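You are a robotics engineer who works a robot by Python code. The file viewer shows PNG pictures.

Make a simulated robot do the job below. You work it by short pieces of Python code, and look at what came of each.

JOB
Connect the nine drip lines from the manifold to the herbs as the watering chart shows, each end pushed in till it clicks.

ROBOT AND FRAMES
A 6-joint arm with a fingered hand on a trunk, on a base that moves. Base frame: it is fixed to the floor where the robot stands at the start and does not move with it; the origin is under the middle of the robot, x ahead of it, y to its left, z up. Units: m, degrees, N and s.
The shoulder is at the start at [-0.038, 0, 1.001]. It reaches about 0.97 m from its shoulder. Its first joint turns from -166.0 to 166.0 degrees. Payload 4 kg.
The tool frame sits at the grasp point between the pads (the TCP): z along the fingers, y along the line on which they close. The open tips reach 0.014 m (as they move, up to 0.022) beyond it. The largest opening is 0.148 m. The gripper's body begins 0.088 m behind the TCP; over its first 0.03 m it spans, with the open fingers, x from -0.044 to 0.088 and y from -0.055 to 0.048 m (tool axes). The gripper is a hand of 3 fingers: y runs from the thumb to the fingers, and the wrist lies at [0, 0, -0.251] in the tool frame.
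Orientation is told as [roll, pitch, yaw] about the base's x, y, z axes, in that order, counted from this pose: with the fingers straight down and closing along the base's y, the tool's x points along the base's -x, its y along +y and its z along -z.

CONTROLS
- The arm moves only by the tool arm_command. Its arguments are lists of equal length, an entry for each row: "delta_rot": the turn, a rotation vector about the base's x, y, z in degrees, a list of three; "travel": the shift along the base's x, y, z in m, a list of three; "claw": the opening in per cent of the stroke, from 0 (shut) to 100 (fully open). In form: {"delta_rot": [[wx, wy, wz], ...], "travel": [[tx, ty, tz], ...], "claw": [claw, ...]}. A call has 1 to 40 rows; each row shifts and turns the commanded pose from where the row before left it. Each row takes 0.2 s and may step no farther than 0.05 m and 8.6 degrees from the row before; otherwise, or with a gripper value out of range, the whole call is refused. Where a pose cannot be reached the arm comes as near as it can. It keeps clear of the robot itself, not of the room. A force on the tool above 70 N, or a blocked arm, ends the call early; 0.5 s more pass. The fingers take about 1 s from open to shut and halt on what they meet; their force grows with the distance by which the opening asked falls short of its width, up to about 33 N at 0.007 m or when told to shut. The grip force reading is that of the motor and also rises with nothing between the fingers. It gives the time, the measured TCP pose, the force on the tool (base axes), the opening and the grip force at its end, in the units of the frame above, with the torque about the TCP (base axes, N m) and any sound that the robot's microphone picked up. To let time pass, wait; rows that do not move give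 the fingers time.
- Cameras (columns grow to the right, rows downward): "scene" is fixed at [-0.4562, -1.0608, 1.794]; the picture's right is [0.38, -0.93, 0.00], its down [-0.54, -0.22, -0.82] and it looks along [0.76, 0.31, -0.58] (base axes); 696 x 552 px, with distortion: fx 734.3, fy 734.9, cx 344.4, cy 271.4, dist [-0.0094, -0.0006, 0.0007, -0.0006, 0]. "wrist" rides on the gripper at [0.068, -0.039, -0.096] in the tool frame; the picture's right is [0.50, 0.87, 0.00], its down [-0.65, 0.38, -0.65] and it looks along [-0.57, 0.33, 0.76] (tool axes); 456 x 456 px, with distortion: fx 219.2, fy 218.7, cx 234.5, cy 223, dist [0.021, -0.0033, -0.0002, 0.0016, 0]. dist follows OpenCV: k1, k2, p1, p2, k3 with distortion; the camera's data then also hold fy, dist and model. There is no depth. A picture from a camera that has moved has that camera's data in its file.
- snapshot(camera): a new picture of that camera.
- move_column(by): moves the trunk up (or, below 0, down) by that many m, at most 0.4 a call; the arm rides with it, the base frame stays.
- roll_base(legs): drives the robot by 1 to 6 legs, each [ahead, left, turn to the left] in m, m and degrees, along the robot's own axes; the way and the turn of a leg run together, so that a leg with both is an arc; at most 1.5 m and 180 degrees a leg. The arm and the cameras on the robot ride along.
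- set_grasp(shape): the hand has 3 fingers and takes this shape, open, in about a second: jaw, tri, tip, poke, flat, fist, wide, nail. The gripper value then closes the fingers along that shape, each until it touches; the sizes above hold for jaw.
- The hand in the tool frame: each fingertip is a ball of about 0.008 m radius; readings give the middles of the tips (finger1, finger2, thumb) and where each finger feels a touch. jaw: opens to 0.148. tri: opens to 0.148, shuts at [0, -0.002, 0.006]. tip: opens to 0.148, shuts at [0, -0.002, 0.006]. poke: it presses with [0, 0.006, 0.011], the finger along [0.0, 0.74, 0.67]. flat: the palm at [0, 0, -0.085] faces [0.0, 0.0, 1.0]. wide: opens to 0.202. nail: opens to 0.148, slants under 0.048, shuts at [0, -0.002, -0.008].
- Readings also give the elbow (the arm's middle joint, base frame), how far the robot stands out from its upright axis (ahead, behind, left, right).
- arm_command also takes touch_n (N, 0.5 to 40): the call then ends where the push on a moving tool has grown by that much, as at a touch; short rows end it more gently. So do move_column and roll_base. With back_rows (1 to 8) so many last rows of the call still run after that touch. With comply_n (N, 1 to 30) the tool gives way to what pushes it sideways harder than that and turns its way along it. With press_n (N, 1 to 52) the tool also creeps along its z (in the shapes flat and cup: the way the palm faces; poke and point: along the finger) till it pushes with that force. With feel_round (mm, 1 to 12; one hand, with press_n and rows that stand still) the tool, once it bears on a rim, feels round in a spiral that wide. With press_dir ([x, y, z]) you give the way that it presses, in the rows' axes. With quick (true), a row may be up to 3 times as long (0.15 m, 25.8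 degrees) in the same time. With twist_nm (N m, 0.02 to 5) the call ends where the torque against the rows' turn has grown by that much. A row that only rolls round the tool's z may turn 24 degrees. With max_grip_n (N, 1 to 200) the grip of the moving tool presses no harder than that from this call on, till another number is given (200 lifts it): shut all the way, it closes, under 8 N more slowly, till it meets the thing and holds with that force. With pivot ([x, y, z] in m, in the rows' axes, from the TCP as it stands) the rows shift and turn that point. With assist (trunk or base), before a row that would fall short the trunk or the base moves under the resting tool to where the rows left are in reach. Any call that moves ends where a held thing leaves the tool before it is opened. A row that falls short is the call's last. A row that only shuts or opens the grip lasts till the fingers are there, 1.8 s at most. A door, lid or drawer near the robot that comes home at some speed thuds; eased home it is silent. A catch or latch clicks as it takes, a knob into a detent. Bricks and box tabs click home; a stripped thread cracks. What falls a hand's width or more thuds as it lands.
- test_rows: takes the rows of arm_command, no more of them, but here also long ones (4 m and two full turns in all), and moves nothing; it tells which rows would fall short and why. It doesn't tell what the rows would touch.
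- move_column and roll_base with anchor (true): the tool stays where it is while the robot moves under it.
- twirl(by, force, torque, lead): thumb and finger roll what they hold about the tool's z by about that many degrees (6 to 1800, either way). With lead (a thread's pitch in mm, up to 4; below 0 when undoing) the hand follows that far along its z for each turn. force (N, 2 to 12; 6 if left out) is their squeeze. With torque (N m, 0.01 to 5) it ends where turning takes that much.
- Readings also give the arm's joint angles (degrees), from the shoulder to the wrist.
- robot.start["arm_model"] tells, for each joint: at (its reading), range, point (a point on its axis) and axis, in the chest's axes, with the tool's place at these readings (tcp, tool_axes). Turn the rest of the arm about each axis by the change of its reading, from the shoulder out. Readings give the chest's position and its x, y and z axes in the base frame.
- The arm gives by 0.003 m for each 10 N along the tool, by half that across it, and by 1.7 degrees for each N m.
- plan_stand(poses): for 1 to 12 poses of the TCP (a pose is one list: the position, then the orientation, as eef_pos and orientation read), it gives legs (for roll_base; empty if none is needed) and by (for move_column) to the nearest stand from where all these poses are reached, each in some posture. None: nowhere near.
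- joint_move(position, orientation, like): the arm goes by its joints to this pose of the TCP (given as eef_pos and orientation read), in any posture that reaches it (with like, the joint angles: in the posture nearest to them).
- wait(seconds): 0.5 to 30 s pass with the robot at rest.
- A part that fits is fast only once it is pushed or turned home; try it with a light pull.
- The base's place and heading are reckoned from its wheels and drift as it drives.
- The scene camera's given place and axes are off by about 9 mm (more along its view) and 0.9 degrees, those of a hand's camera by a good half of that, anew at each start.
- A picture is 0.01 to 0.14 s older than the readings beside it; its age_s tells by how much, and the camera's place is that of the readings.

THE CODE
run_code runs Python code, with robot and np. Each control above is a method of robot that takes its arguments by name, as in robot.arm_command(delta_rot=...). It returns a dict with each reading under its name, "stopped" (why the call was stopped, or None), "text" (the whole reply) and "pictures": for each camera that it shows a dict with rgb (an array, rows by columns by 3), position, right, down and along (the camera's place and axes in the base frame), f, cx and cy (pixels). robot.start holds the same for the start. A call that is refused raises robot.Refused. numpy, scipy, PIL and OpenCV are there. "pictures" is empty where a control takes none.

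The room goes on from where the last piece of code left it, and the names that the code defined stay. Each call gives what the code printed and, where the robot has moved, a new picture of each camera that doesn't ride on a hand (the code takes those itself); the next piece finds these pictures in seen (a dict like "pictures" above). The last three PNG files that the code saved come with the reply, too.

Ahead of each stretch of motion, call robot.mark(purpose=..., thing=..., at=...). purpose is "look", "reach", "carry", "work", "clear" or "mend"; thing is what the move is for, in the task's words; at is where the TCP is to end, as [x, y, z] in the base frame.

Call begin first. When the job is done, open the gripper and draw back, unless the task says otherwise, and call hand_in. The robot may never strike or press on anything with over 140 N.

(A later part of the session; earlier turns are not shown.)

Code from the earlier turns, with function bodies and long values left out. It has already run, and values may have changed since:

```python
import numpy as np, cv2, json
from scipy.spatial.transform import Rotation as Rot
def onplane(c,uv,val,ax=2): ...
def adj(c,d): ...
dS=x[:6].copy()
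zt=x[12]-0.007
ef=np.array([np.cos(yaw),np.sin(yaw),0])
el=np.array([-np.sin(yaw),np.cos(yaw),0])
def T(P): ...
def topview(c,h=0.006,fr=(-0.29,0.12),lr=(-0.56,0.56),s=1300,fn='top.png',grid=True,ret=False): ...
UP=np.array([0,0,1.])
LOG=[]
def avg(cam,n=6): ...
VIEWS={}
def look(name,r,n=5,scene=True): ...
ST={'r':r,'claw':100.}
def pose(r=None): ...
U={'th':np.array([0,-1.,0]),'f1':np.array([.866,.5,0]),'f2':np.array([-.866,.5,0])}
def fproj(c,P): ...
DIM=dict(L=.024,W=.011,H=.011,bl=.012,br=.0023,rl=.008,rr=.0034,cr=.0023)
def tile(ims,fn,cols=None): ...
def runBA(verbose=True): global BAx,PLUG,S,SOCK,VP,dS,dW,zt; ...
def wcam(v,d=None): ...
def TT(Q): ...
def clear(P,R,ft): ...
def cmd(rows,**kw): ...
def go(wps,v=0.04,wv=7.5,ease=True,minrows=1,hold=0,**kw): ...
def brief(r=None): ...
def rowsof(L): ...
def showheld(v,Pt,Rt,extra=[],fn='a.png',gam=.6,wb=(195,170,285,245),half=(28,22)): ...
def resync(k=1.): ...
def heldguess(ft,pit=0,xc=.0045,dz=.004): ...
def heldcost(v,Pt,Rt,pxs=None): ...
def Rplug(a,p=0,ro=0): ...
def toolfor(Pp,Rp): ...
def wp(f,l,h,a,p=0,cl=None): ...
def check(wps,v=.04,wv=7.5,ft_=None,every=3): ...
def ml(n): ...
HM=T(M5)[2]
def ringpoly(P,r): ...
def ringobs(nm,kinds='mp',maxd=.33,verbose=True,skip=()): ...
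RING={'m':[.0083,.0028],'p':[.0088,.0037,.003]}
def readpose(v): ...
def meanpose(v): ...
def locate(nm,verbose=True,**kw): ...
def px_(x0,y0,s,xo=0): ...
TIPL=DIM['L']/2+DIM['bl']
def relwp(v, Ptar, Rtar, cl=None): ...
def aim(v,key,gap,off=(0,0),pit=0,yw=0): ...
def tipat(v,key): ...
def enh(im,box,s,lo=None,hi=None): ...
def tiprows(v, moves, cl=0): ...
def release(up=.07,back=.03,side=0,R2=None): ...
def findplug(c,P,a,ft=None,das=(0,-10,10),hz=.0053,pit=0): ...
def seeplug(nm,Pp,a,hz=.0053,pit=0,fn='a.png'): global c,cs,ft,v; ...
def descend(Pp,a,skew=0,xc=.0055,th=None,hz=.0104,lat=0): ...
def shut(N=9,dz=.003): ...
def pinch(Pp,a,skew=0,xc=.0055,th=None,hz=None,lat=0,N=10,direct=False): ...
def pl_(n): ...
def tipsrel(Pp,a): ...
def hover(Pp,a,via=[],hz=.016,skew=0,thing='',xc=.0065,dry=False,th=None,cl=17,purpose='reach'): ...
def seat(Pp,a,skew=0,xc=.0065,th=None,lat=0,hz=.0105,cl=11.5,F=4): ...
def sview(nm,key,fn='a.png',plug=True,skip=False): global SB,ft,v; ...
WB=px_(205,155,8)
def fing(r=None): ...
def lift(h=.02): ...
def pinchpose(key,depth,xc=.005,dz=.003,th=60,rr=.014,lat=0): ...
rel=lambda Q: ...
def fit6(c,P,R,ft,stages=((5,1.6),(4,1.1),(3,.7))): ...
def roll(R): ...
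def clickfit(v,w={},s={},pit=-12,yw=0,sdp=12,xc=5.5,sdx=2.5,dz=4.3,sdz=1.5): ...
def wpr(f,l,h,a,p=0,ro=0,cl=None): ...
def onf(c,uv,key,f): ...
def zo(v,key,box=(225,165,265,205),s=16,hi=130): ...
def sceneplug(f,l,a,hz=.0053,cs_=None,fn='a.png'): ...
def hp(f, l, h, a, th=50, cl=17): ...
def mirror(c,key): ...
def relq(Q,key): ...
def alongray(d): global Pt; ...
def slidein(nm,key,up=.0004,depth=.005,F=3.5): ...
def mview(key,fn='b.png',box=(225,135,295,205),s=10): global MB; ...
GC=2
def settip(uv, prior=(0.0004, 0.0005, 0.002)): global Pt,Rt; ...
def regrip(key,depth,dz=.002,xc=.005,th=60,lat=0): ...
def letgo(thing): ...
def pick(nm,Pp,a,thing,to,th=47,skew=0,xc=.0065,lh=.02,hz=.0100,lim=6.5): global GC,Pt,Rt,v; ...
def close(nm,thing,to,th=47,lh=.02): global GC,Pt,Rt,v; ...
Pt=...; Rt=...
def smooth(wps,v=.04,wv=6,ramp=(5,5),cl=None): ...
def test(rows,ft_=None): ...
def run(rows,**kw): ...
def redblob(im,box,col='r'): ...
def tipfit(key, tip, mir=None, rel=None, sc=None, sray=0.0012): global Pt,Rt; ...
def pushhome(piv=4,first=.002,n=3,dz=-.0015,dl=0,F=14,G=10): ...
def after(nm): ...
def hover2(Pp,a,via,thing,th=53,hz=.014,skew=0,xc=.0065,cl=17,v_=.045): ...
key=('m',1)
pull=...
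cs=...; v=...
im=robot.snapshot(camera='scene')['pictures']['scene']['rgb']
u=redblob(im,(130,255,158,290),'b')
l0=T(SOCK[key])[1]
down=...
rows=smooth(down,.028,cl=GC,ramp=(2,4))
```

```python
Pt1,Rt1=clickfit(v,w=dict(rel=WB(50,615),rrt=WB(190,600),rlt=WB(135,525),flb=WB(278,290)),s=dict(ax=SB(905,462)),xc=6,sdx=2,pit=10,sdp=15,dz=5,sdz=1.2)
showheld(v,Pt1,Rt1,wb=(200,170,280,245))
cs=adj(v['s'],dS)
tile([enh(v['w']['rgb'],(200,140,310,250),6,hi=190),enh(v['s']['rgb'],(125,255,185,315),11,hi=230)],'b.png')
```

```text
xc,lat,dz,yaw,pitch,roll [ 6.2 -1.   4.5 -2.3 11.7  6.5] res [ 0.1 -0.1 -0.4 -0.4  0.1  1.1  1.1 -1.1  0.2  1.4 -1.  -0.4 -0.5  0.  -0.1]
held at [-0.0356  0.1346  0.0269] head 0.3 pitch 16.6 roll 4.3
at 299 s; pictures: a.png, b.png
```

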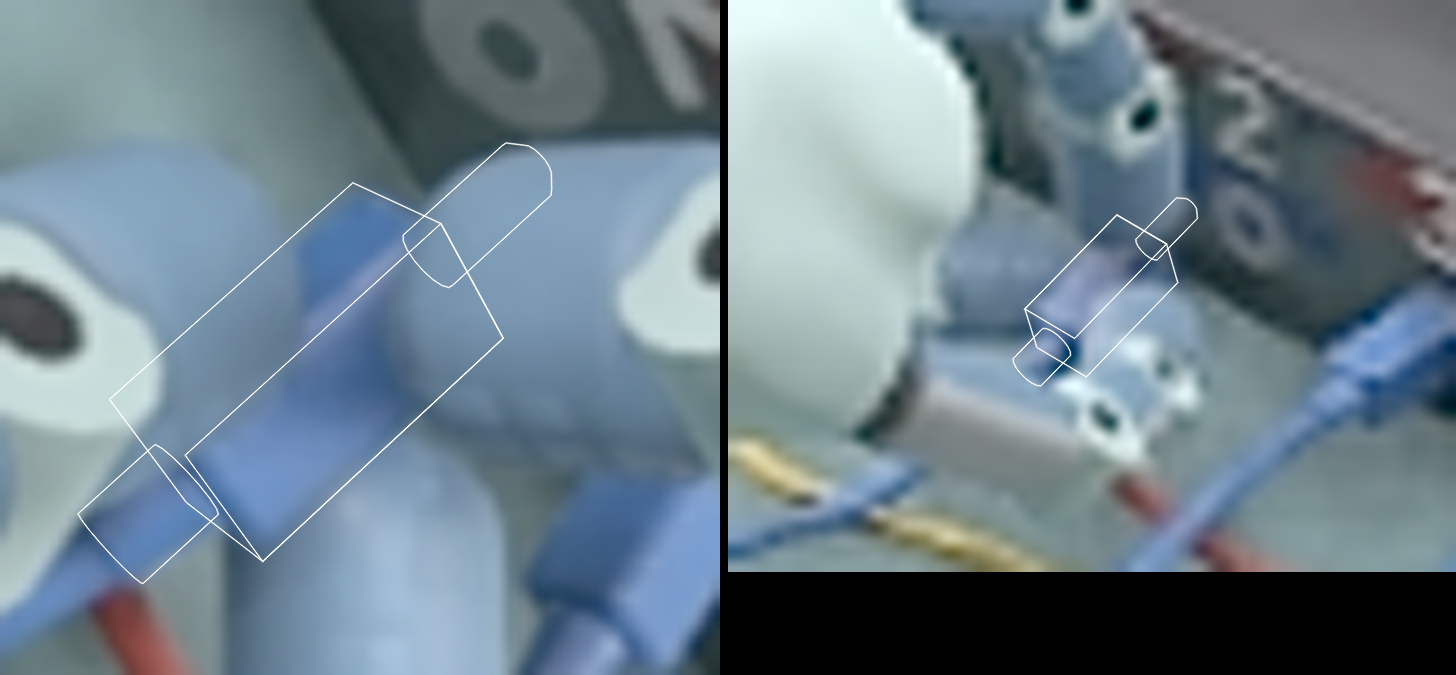

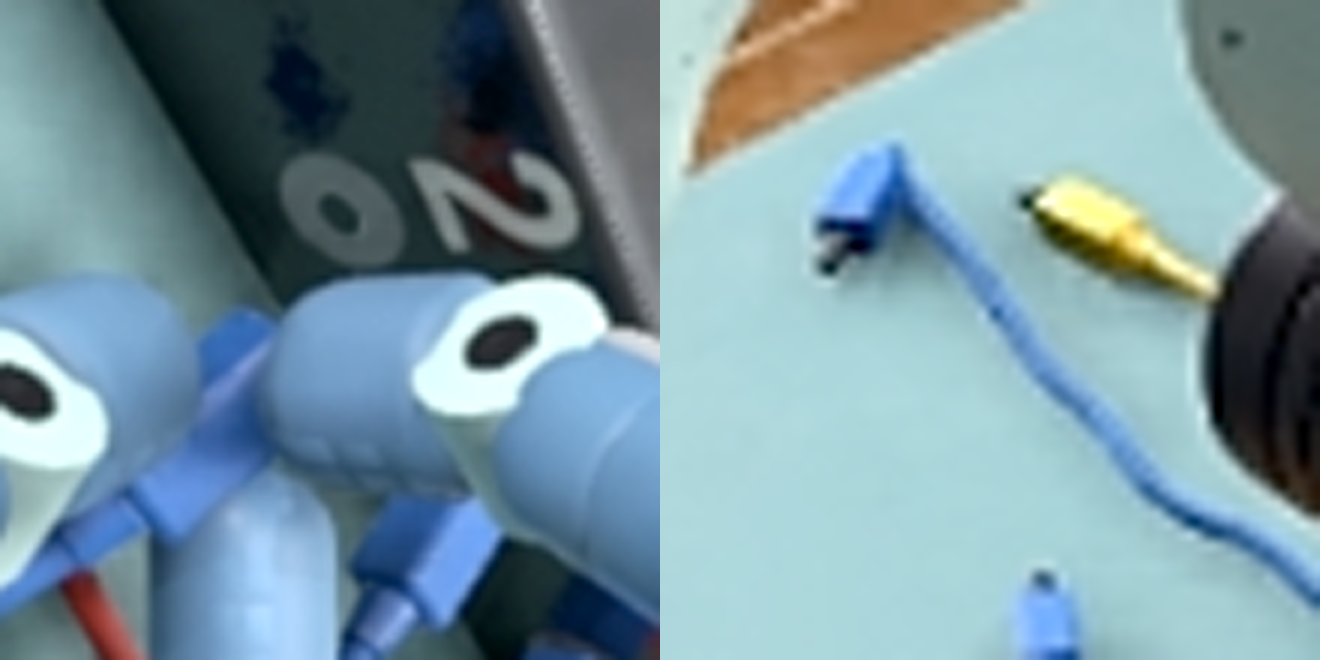

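```python
import inspect
brief();fing()
showheld(v,Pt1,Rt1)
```

```text
(v, w={}, s={}, pit=-12, yw=0, sdp=12, xc=5.5, sdx=2.5, dz=4.3, sdz=1.5)
t 298.6 T [-0.0418  0.1375  0.0379] err mm [0.2 1.9 0.7] F(f,l,z) [-0.7  0.6  0.3] open 0.0157 grip 4.8 stop None
   fingertips: [[0.0105, 0.0066, 0.0038], [-0.0111, 0.0072, 0.0051], [-0.0005, -0.0127, 0.0051]] | touch: [[0.0104, 0.0017, 0.0116], [-0.0089, 0.003, 0.0052], [-0.0031, -0.0081, 0.0048]] | joint angles: [-18.9, 50.0, 0.0, 121.9, 19.7, -49.7, 55.3]
   r [12.4 13.2 12.7] z [3.8 5.1 5.1] AB 22.5 heights [45.3 30.2 29.2]
held at [-0.0356  0.1346  0.0269] head 0.3 pitch 16.6 roll 4.3
at 299 s; pictures: a.png
```

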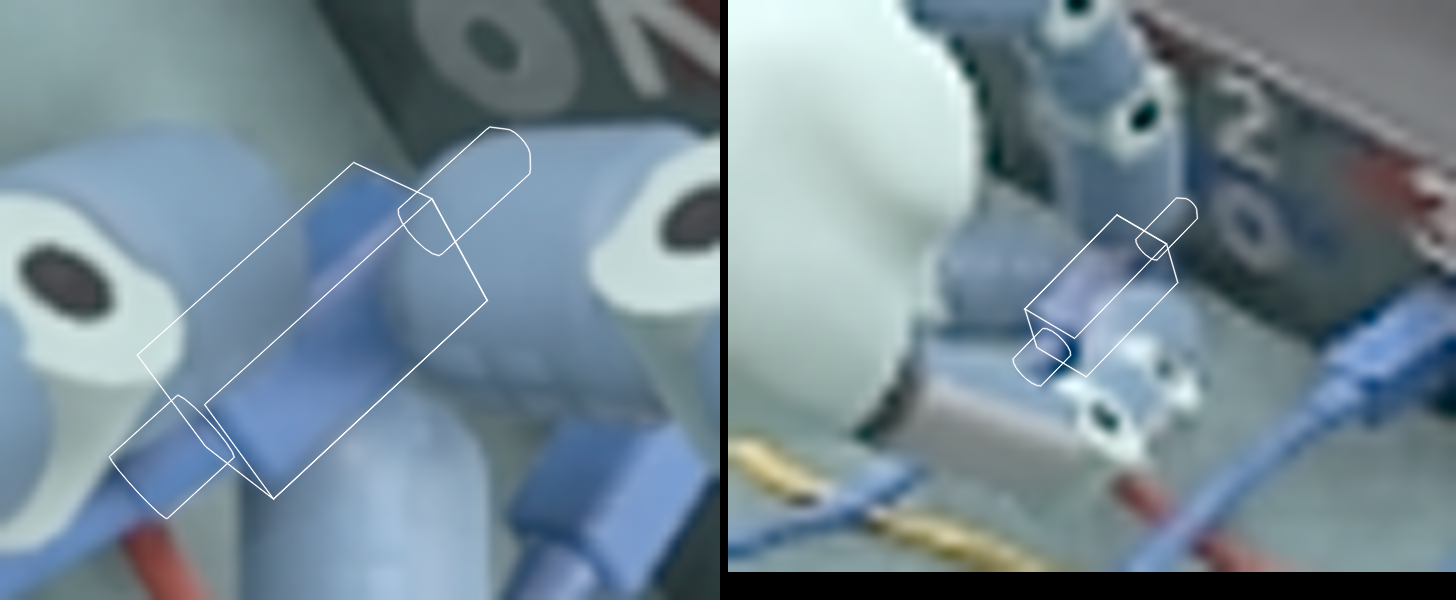

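```python
print(DIM,TIPL,RING)
P,R=meanpose(v);ft=np.array(ST['r']['fingertips'])
print('tips in plug frame',((ft-Pt1)@Rt1*1e3).round(1))
for pit in(17,13,10,7,4,0):
    Rp=Rplug(0,pit,4);Rn=Rp@Rt1.T;tip=SOCK[key];Pn=tip-Rp[:,0]*TIPL-Rn@Pt1
    q=TT(Pn+ft@Rn.T)*1e3
    print(pit,'C f,h',q[0,[0,2]].round(1),'AB',q[1:,[0,2]].mean(0).round(1),clear(Pn,Rn,ft))
for L in LOG[-14:]:
    f=np.array(L['fingertips'])*1e3;print(L['time'],L['opening'],L['gripper_force'],np.array([f[0,:2]@U['f1'][:2],np.hypot(*f[1,:2]),np.hypot(*f[2,:2])]).round(1),T(pose(L)[0]),len(L.get('touch',[]) or []))
```

```text
{'L': 0.0235, 'W': 0.0112, 'H': 0.0107, 'bl': 0.011, 'br': 0.0025, 'rl': 0.007, 'rr': 0.00325, 'cr': 0.00227} 0.02275 {'m': [0.0083, 0.0028], 'p': [0.0088, 0.0037, 0.003]}
tips in plug frame [[  9.    2.5  16.3]
 [ -4.9 -10.2   5.7]
 [ -6.2  12.2   3.3]]
17 C f,h [-17.9  33.2] AB [-28.4  17.5] {'man': (np.float64(9.2), 'f12'), 'table': (np.float64(8.2), 'th2')}
13 C f,h [-17.1  34.4] AB [-28.6  19.5] {'man': (np.float64(8.4), 'f12'), 'table': (np.float64(10.1), 'th2')}
10 C f,h [-16.4  35.3] AB [-28.7  21. ] {'man': (np.float64(7.8), 'f12'), 'table': (np.float64(11.6), 'th2')}
7 C f,h [-15.6  36.1] AB [-28.7  22.5] {'man': (np.float64(6.1), 'f11'), 'table': (np.float64(13.0), 'th2')}
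4 C f,h [-14.9  36.9] AB [-28.6  24. ] {'man': (np.float64(4.3), 'f11'), 'table': (np.float64(14.5), 'th2')}
0 C f,h [-13.7  37.9] AB [-28.3  26. ] {'man': (np.float64(2.0), 'f11'), 'table': (np.float64(16.5), 'th2')}
259.2 0.0087 4.8 [ 5.8 13.7 12.8] [-0.0931 -0.4589  0.4985] 3
268.7 0.0083 5.0 [ 5.8 13.7 12.8] [-0.0398 -0.1756  0.035 ] 3
269.8 0.0083 5.0 [ 5.8 13.7 12.8] [-0.0326 -0.1748  0.0335] 3
271.4 0.0082 4.9 [ 4.7 12.2 12.8] [-0.0271 -0.1765  0.0356] 3
272.8 0.0084 9.9 [ 3.6 12.2 11.3] [-0.021  -0.1776  0.0331] 3
273.6 0.0084 13.2 [ 2.3 12.2 11.3] [-0.0163 -0.1766  0.0343] 3
275.1 0.0228 0.0 [17.3 20.2 18.8] [-0.0324 -0.1787  0.0334] 0
279.0 0.0252 0.0 [20.3 21.1 19.1] [-0.1445  0.3508  0.0346] 0
280.5 0.018 5.7 [16.4 16.8 16.5] [-0.146   0.3485  0.0199] 3
281.4 0.0175 0.8 [15.7 15.3 14. ] [-0.1455  0.3481  0.0178] 3
282.6 0.0159 4.9 [ 9.  12.8 12.3] [-0.1453  0.3482  0.0173] 3
283.8 0.0167 3.7 [12.6 14.2 15.6] [-0.1453  0.3488  0.0344] 3
289.8 0.0158 3.0 [12.6 14.5 12.7] [-0.1145  0.4953  0.5055] 3
298.6 0.0157 4.8 [12.4 13.2 12.7] [-0.0418  0.1375  0.0379] 3
at 299 s; pictures: none, as the robot has not moved
```

```python
Pt,Rt=Pt1,Rt1
w=aim(v,key,.0035,pit=8)
rows=check([(w[0],w[1],GC)],v=.004,wv=3)
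robot.mark(purpose='carry',thing='blue drip line end to outlet 2',at=list(w[0]))
r=go([(w[0],w[1],GC)],v=.004,wv=3);brief();fing()
sview('z5',key);mview(key)
```

```text
rows 5 min [-19.  48.   0. 117.  20. -48.  51.] max [-18.  50.   0. 121.  23. -35.  55.] step 4.0 ikerr 0.0000 {'man': (9.4, 'f11', 5), 'table': (12.0, 'th2', 5)}
t 300.0 T [-0.0313  0.1364  0.0303] err mm [-0.8  1.   0.8] F(f,l,z) [-0.7  0.4 -0.6] open 0.0157 grip 4.9 stop None
   fingertips: [[0.0105, 0.0066, 0.0038], [-0.0111, 0.0072, 0.0051], [-0.0005, -0.0127, 0.0051]] | touch: [[0.009, 0.0026, 0.0119], [-0.008, 0.0021, 0.0049], [-0.0035, -0.0074, 0.0048]] | joint angles: [-17.5, 48.2, 0.0, 116.9, 22.2, -35.1, 50.9]
   r [12.4 13.2 12.7] z [3.8 5.1 5.1] AB 22.5 heights [36.1 22.7 21.7]
located by 1 rings: shift [-0.1 -1.3  0.2] sd [0.7 0.6 1.2] rot [-0.   -0.   -0.01] res 0.1
tip from socket (f,l,h) mm [-3.  -1.1 -0.2]
at 300 s; pictures: scene, a.png, b.png
```

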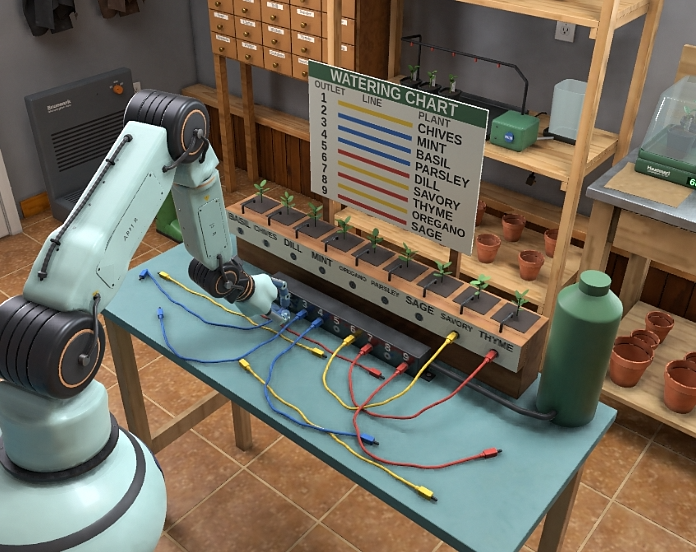

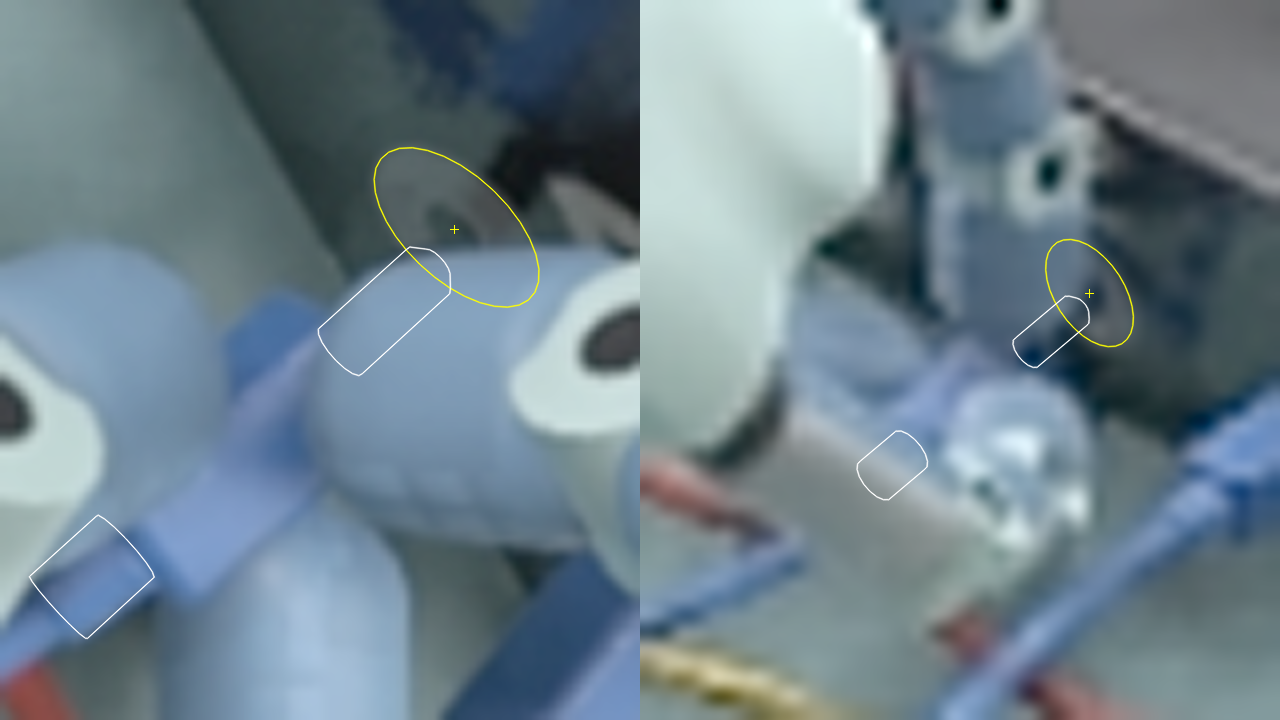

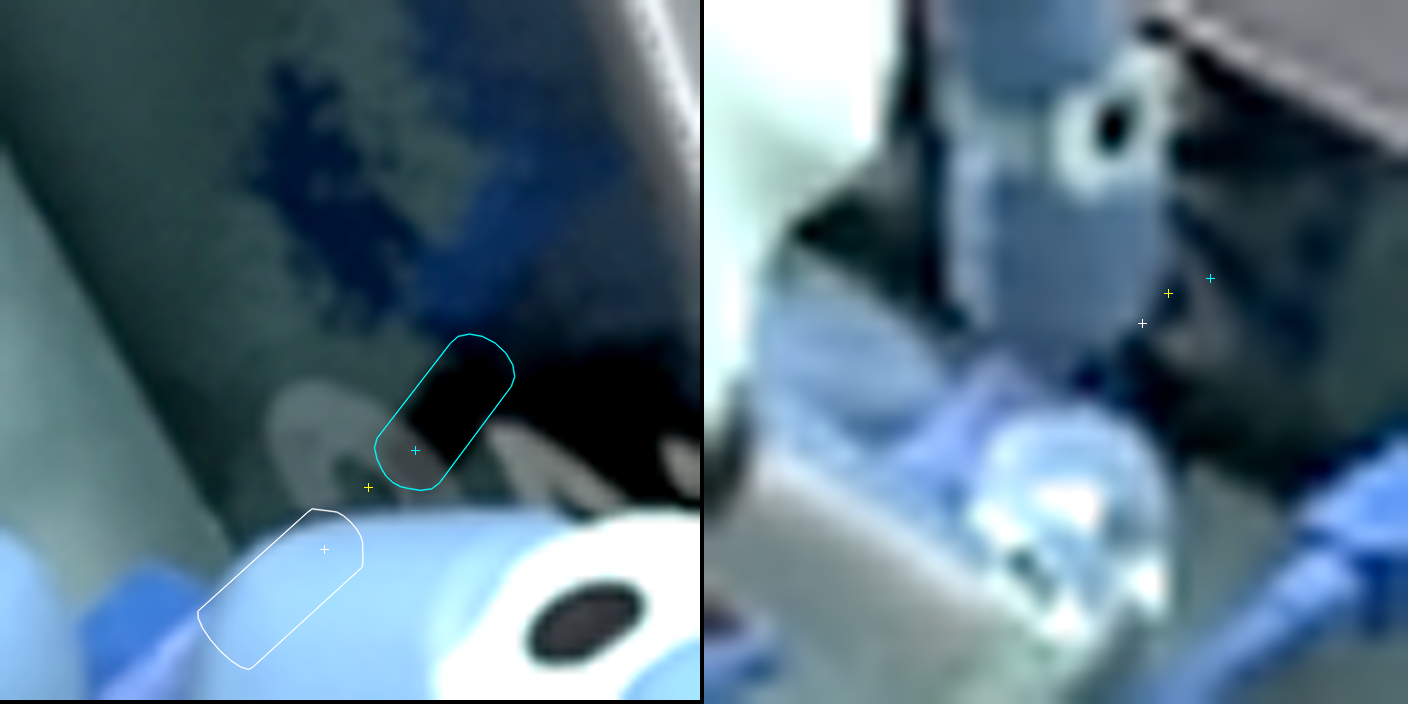

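```python
robot.mark(purpose='work',thing='push blue drip line end into outlet 2',at=list(ST['cmd'][0]+ef*.014))
r=slidein('z6',key,up=-.0002,depth=.004,F=3.5)
mview(key)
```

```text
t 301.7 T [-0.0263  0.1372  0.0306] err mm [0. 0. 0.] F(f,l,z) [-1.6  0.7  1.6] open 0.0148 grip 6.4 stop stopped in row 5: the force on the tool changed by as much as was asked; the commanded pose now lies on the row's line, as far along as the tool got
   fingertips: [[0.0081, 0.0051, 0.0011], [-0.0111, 0.0072, 0.0051], [-0.0005, -0.0127, 0.0051]] | touch: [[0.0049, 0.005, 0.0115], [-0.0088, 0.0028, 0.0052], [-0.0027, -0.0081, 0.0046]] | joint angles: [-17.4, 48.3, 0.0, 116.0, 22.4, -34.5, 50.5] | stopped in row 5: the force on the tool changed by as much as was asked; the commanded pose now lies on the row's line, as far along as the tool got
   r [ 9.6 13.2 12.7] z [1.1 5.1 5.1] AB 22.5 heights [36.4 23.  22.1]
located by 1 rings: shift [ 0.5 -2.3  0.7] sd [0.7 0.6 1.3] rot [ 0.   -0.01 -0.01] res 0.1
tip from socket (f,l,h) mm [ 1.8 -0.6  0.8]
at 302 s; pictures: scene, a.png, b.png
```

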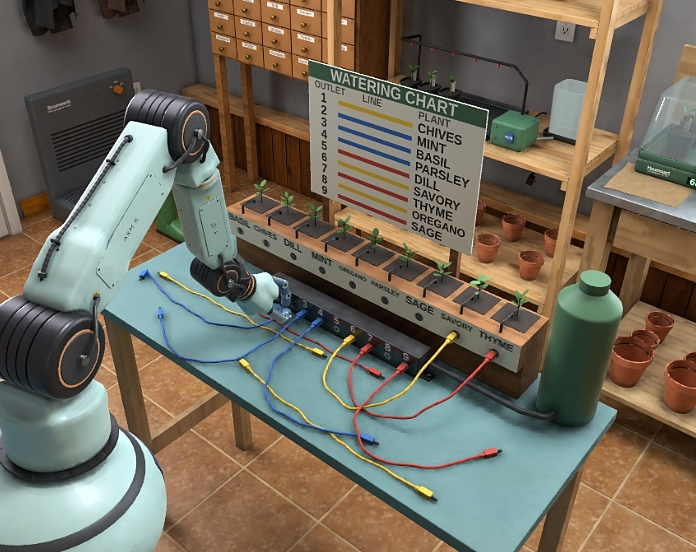

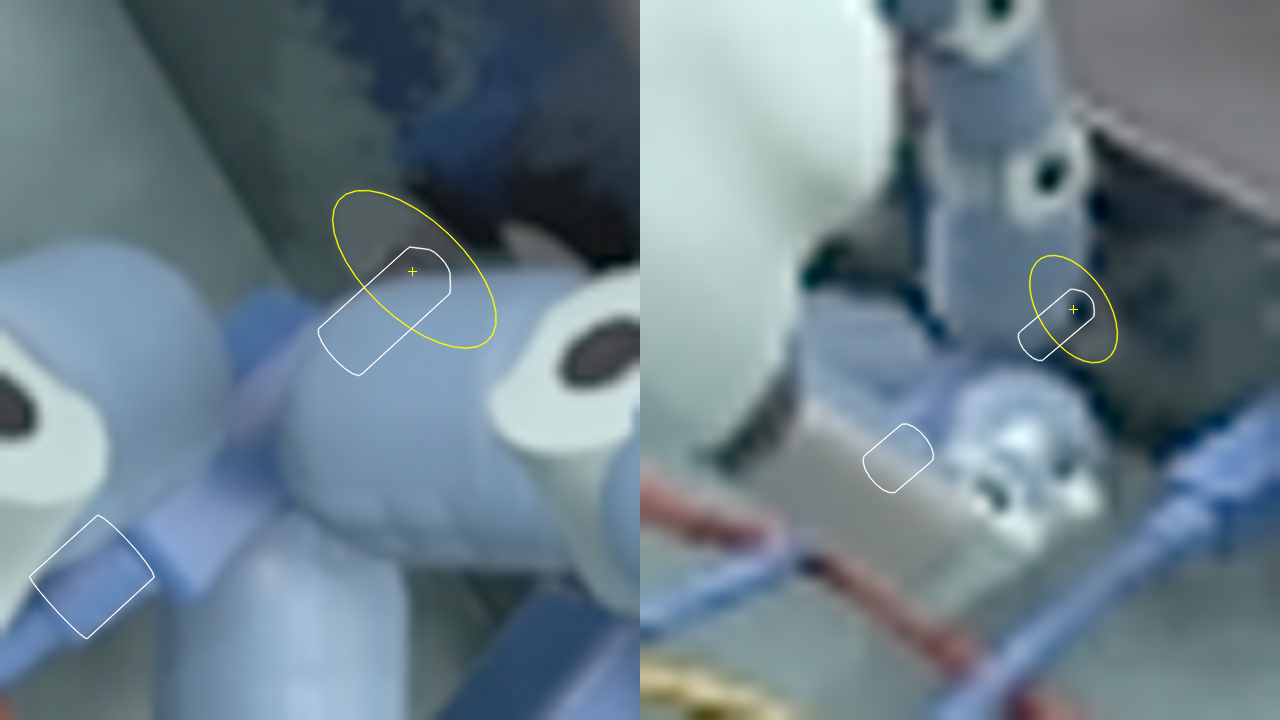

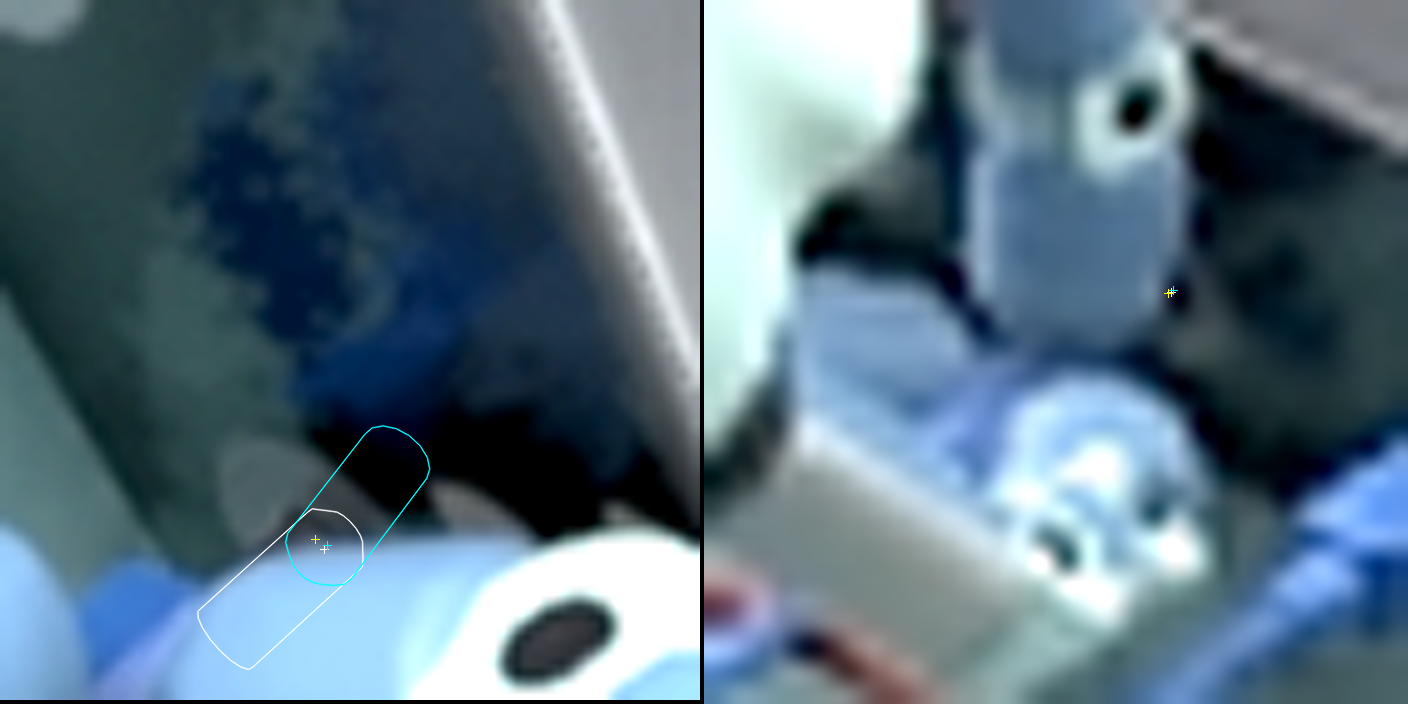

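```python
tile([zo(VIEWS['z5'],key,box=(235,165,280,210),s=15,hi=120),zo(v,key,box=(235,165,280,210),s=15,hi=120)],'a.png')
P,R=meanpose(v);print((TT(P+ft@R.T)-T(SOCK[key]))*1e3, clear(P,R,ft))
showheld(v,Pt,Rt,fn='b.png')
```

```text
[[-18.1011   0.5955  15.0833]
 [-26.2286 -11.3443   1.6507]
 [-27.5203  11.1458   0.7039]] {'man': (np.float64(6.3), 'f11'), 'table': (np.float64(13.2), 'th2')}
held at [-0.0207  0.1338  0.019 ] head 0.2 pitch 8.4 roll 4.2
at 302 s; pictures: a.png, b.png
```

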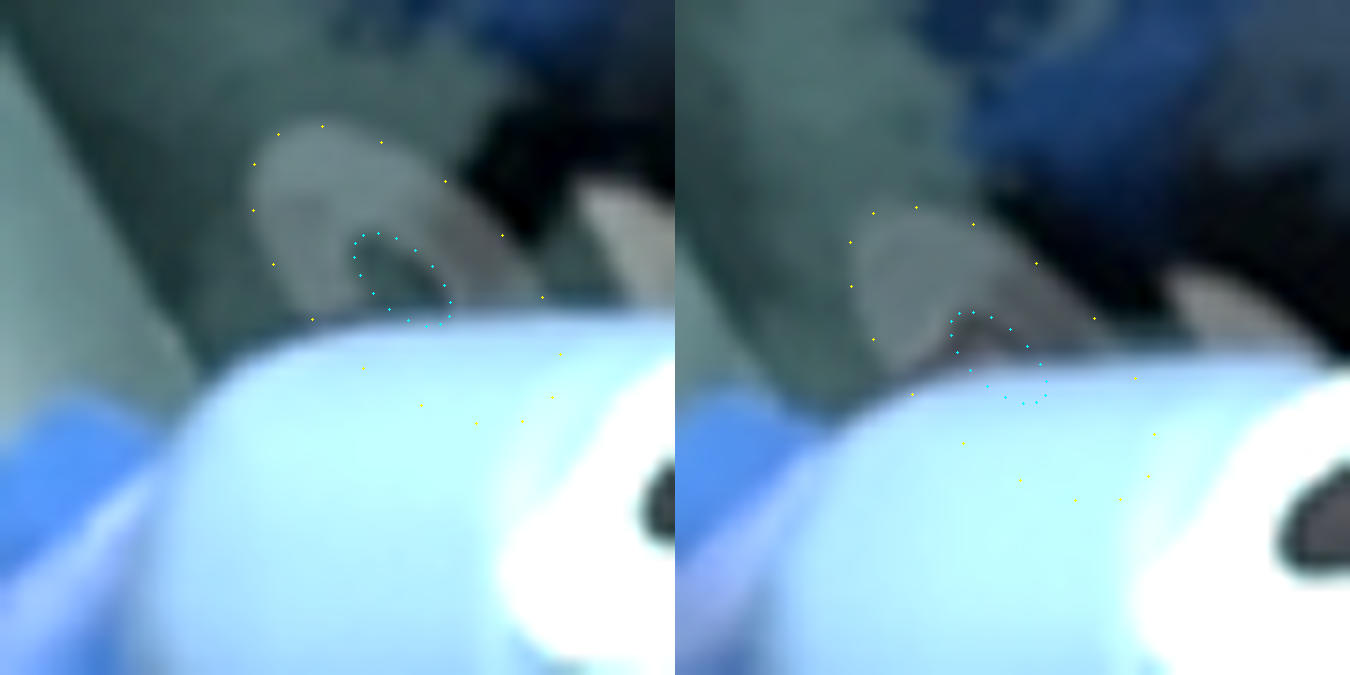

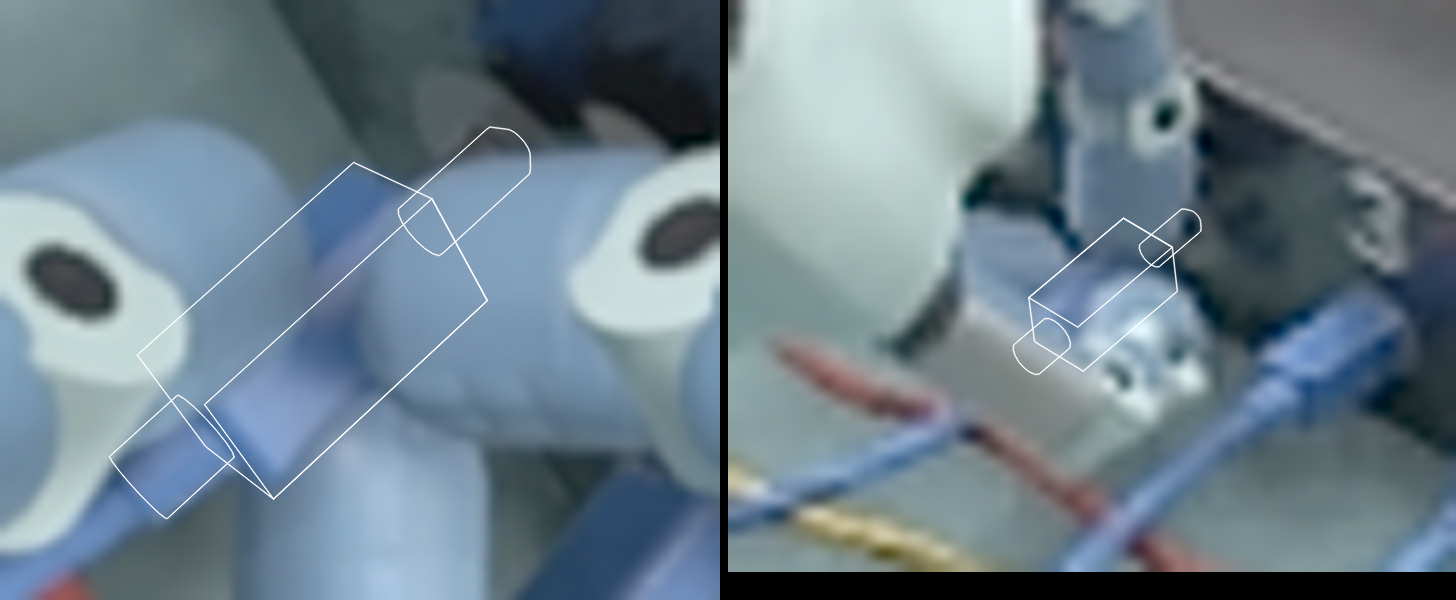

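```python
L=[(ef*.0015+UP*.0003,GC),(ef*.0015+UP*.0005,GC),(ef*.0015+UP*.0005,GC)]
r=cmd(rowsof(L),touch_n=5);brief();fing()
sview('z7',key,skip=True);tile([zo(VIEWS['z6'],key,box=(225,165,270,210),s=15,hi=120),zo(v,key,box=(225,165,270,210),s=15,hi=120)],'b.png')
P,R=meanpose(v);print((TT(P+ft@R.T)-T(SOCK[key]))*1e3, clear(P,R,ft))
```

```text
t 302.8 T [-0.0251  0.1366  0.0315] err mm [-3.4  0.4 -0.4] F(f,l,z) [-5.1  0.1  0.7] open 0.0152 grip 7.0 stop None
   fingertips: [[0.0083, 0.005, 0.0026], [-0.0111, 0.0072, 0.0051], [-0.0005, -0.0127, 0.0051]] | touch: [[0.005, 0.0034, 0.0121], [-0.0083, 0.0022, 0.005], [-0.0023, -0.0075, 0.0056]] | joint angles: [-17.3, 48.1, 0.0, 115.7, 22.6, -33.8, 50.1]
   r [ 9.7 13.2 12.7] z [2.6 5.1 5.1] AB 22.5 heights [36.3 23.9 22.9]
located by 1 rings: shift [ 0.7 -1.4  0.7] sd [0.7 0.6 1.3] rot [ 0.   -0.01 -0.01] res 0.1
tip from socket (f,l,h) mm [ 3.5 -0.7  1.7]
[[-15.2468   0.7733  15.0431]
 [-24.5319 -11.3986   2.6705]
 [-25.8523  11.0887   1.6978]] {'man': (np.float64(4.6), 'f11'), 'table': (np.float64(14.2), 'th2')}
at 303 s; pictures: scene, a.png, b.png
```

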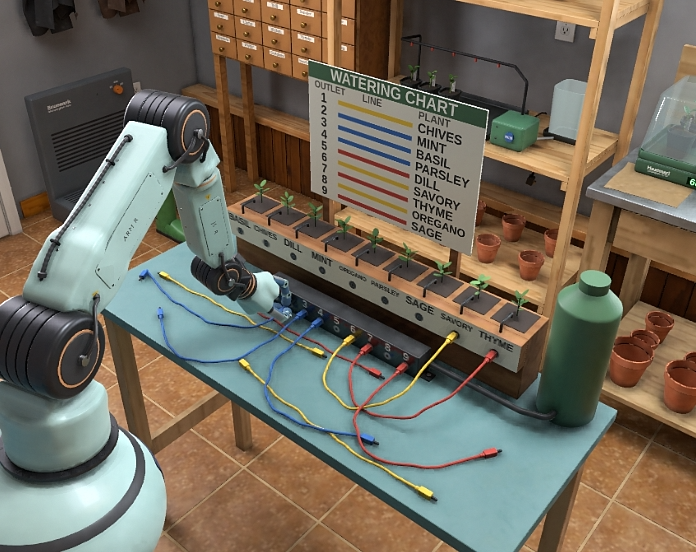

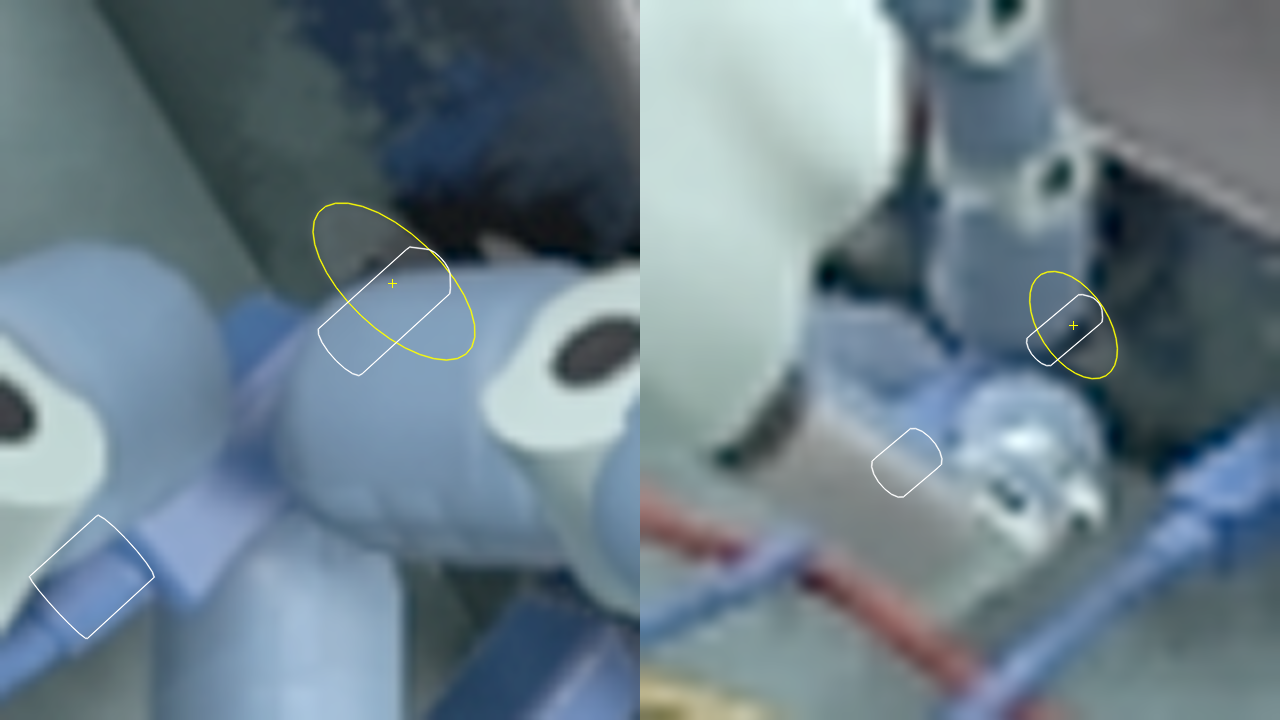

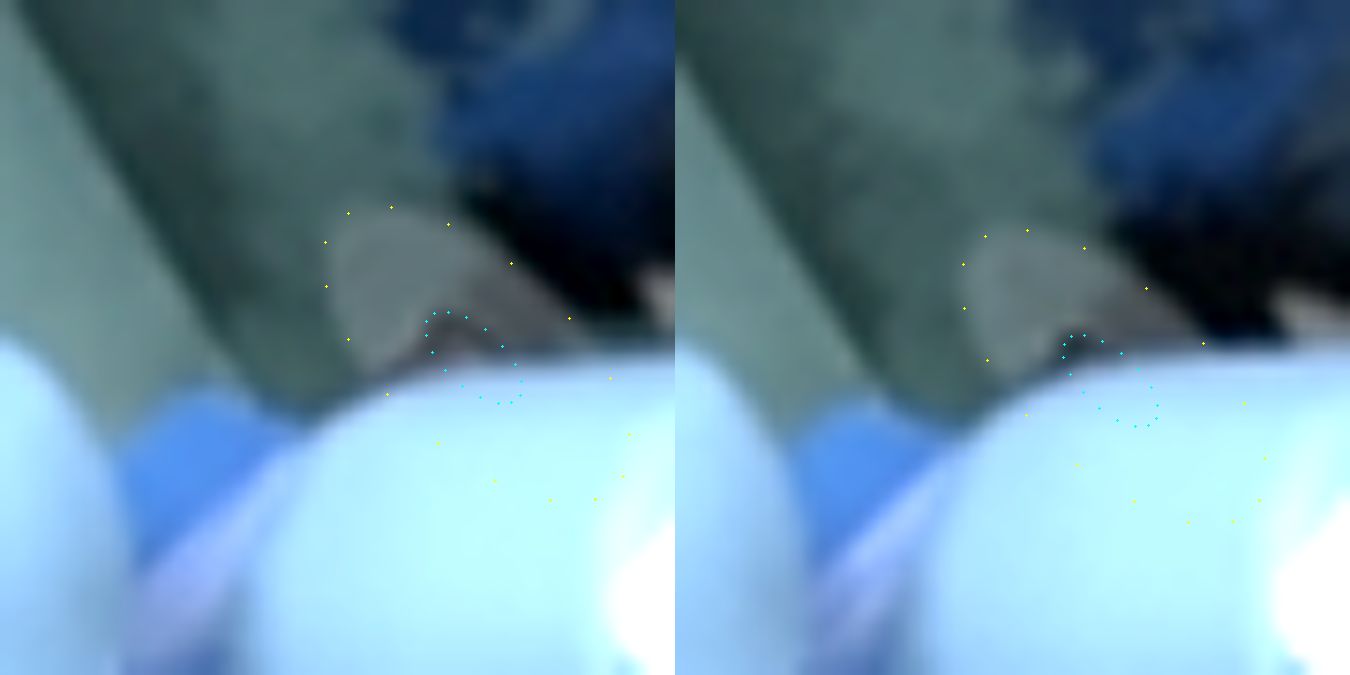

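```python
c=wcam(v);u0=fproj(c,SOCK[key])[0]
for n,d in(('l',el),('h',UP),('f',ef)): print(n,(fproj(c,SOCK[key]+d*.001)[0]-u0).round(2))
print('cam rel',relq(c['position'],key))
def zz(v,box,s=28,lo=25,hi=100):
    c=wcam(v);a=enh(v['w']['rgb'],box,s,lo=lo,hi=hi)
    for Q,col in[(ringpoly(SOCK[key],RING[key[0]][0]),(255,255,0)),(ringpoly(SOCK[key],.0026),(0,255,255))]:
        u=(fproj(c,np.array(Q))-box[:2]+.5)*s-.5
        for p in u[::2]: cv2.circle(a,(int(p[0]),int(p[1])),2,col,-1)
    return a
VIEWS['z7']['w']=avg('wrist',16)
tile([zz(VIEWS['z6'],(242,174,268,198)),zz(v,(242,174,268,198))],'a.png')
mview(key)
```

```text
l [-0.65 -1.17]
h [1.04 0.17]
f [ 0.95 -1.01]
cam rel [-65.9  72.6 106.2]
at 303 s; pictures: a.png, b.png
```

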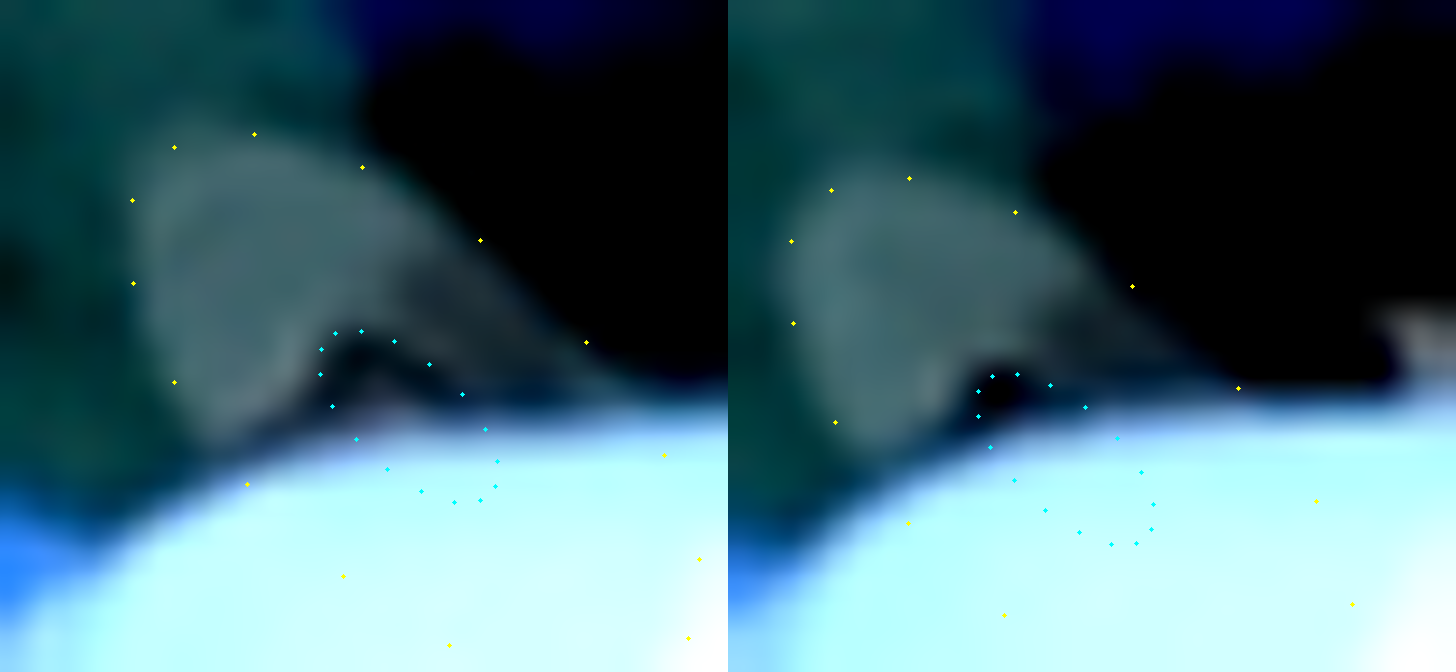

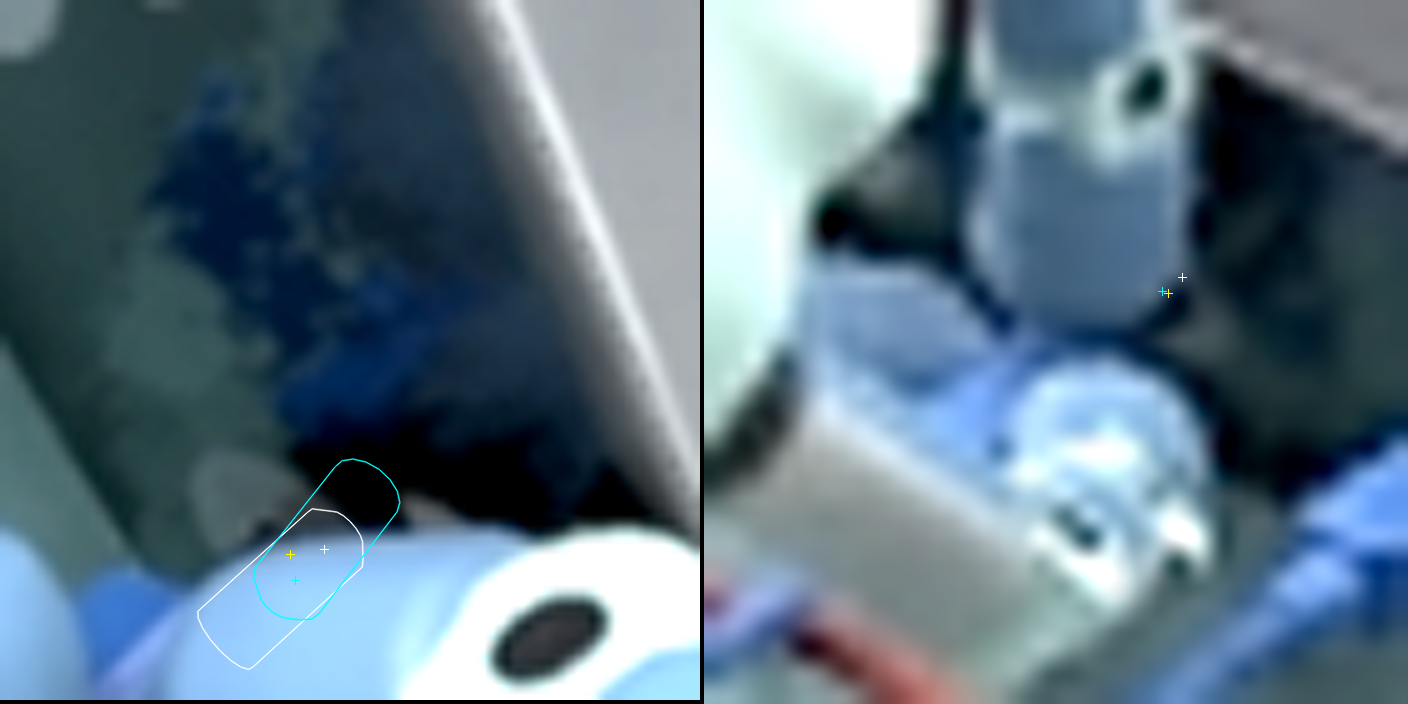

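```python
P,R=pose(ST['r']);ft=np.array(ST['r']['fingertips']);ab=R@((ft[1]+ft[2])/2);L=[]
for i in range(4):
    w=-el*2.5;ab2=Rot.from_rotvec(w,degrees=True).apply(ab);L.append((ab-ab2+ef*.0004+UP*.0005,GC,w));ab=ab2
r=cmd(rowsof(L),touch_n=5);brief();fing()
sview('z8',key,skip=True);mview(key)
P,R=meanpose(v);print((TT(P+ft@R.T)-T(SOCK[key]))*1e3, clear(P,R,ft))
```

```text
t 304.1 T [-0.023   0.1371  0.034 ] err mm [-1.4  0.3  0. ] F(f,l,z) [-3.1  0.7 -0.6] open 0.0152 grip 6.4 stop None
   fingertips: [[0.0057, 0.0035, 0.0015], [-0.0111, 0.0072, 0.0051], [-0.0001, -0.0133, 0.0041]] | touch: [-, [-0.008, 0.0023, 0.0053], [-0.0028, -0.0078, 0.0032]] | joint angles: [-18.4, 51.9, 0.0, 118.4, 19.9, -49.7, 54.6]
   r [ 6.7 13.2 13.3] z [1.5 5.1 4.1] AB 23.3 heights [38.5 26.4 25.9]
located by 4 rings: shift [ 0.  -1.1  0.5] sd [0.2 0.1 0.2] rot [ 0.01  0.   -0.  ] res 0.4
tip from socket (f,l,h) mm [ 5.9 -0.4  8.4]
[[-17.5379   1.0516  16.5284]
 [-21.9597 -10.906    4.4308]
 [-23.7467  12.3072   3.9825]] {'man': (np.float64(8.9), 'f12'), 'table': (np.float64(16.7), 'th2')}
at 304 s; pictures: scene, a.png, b.png
```

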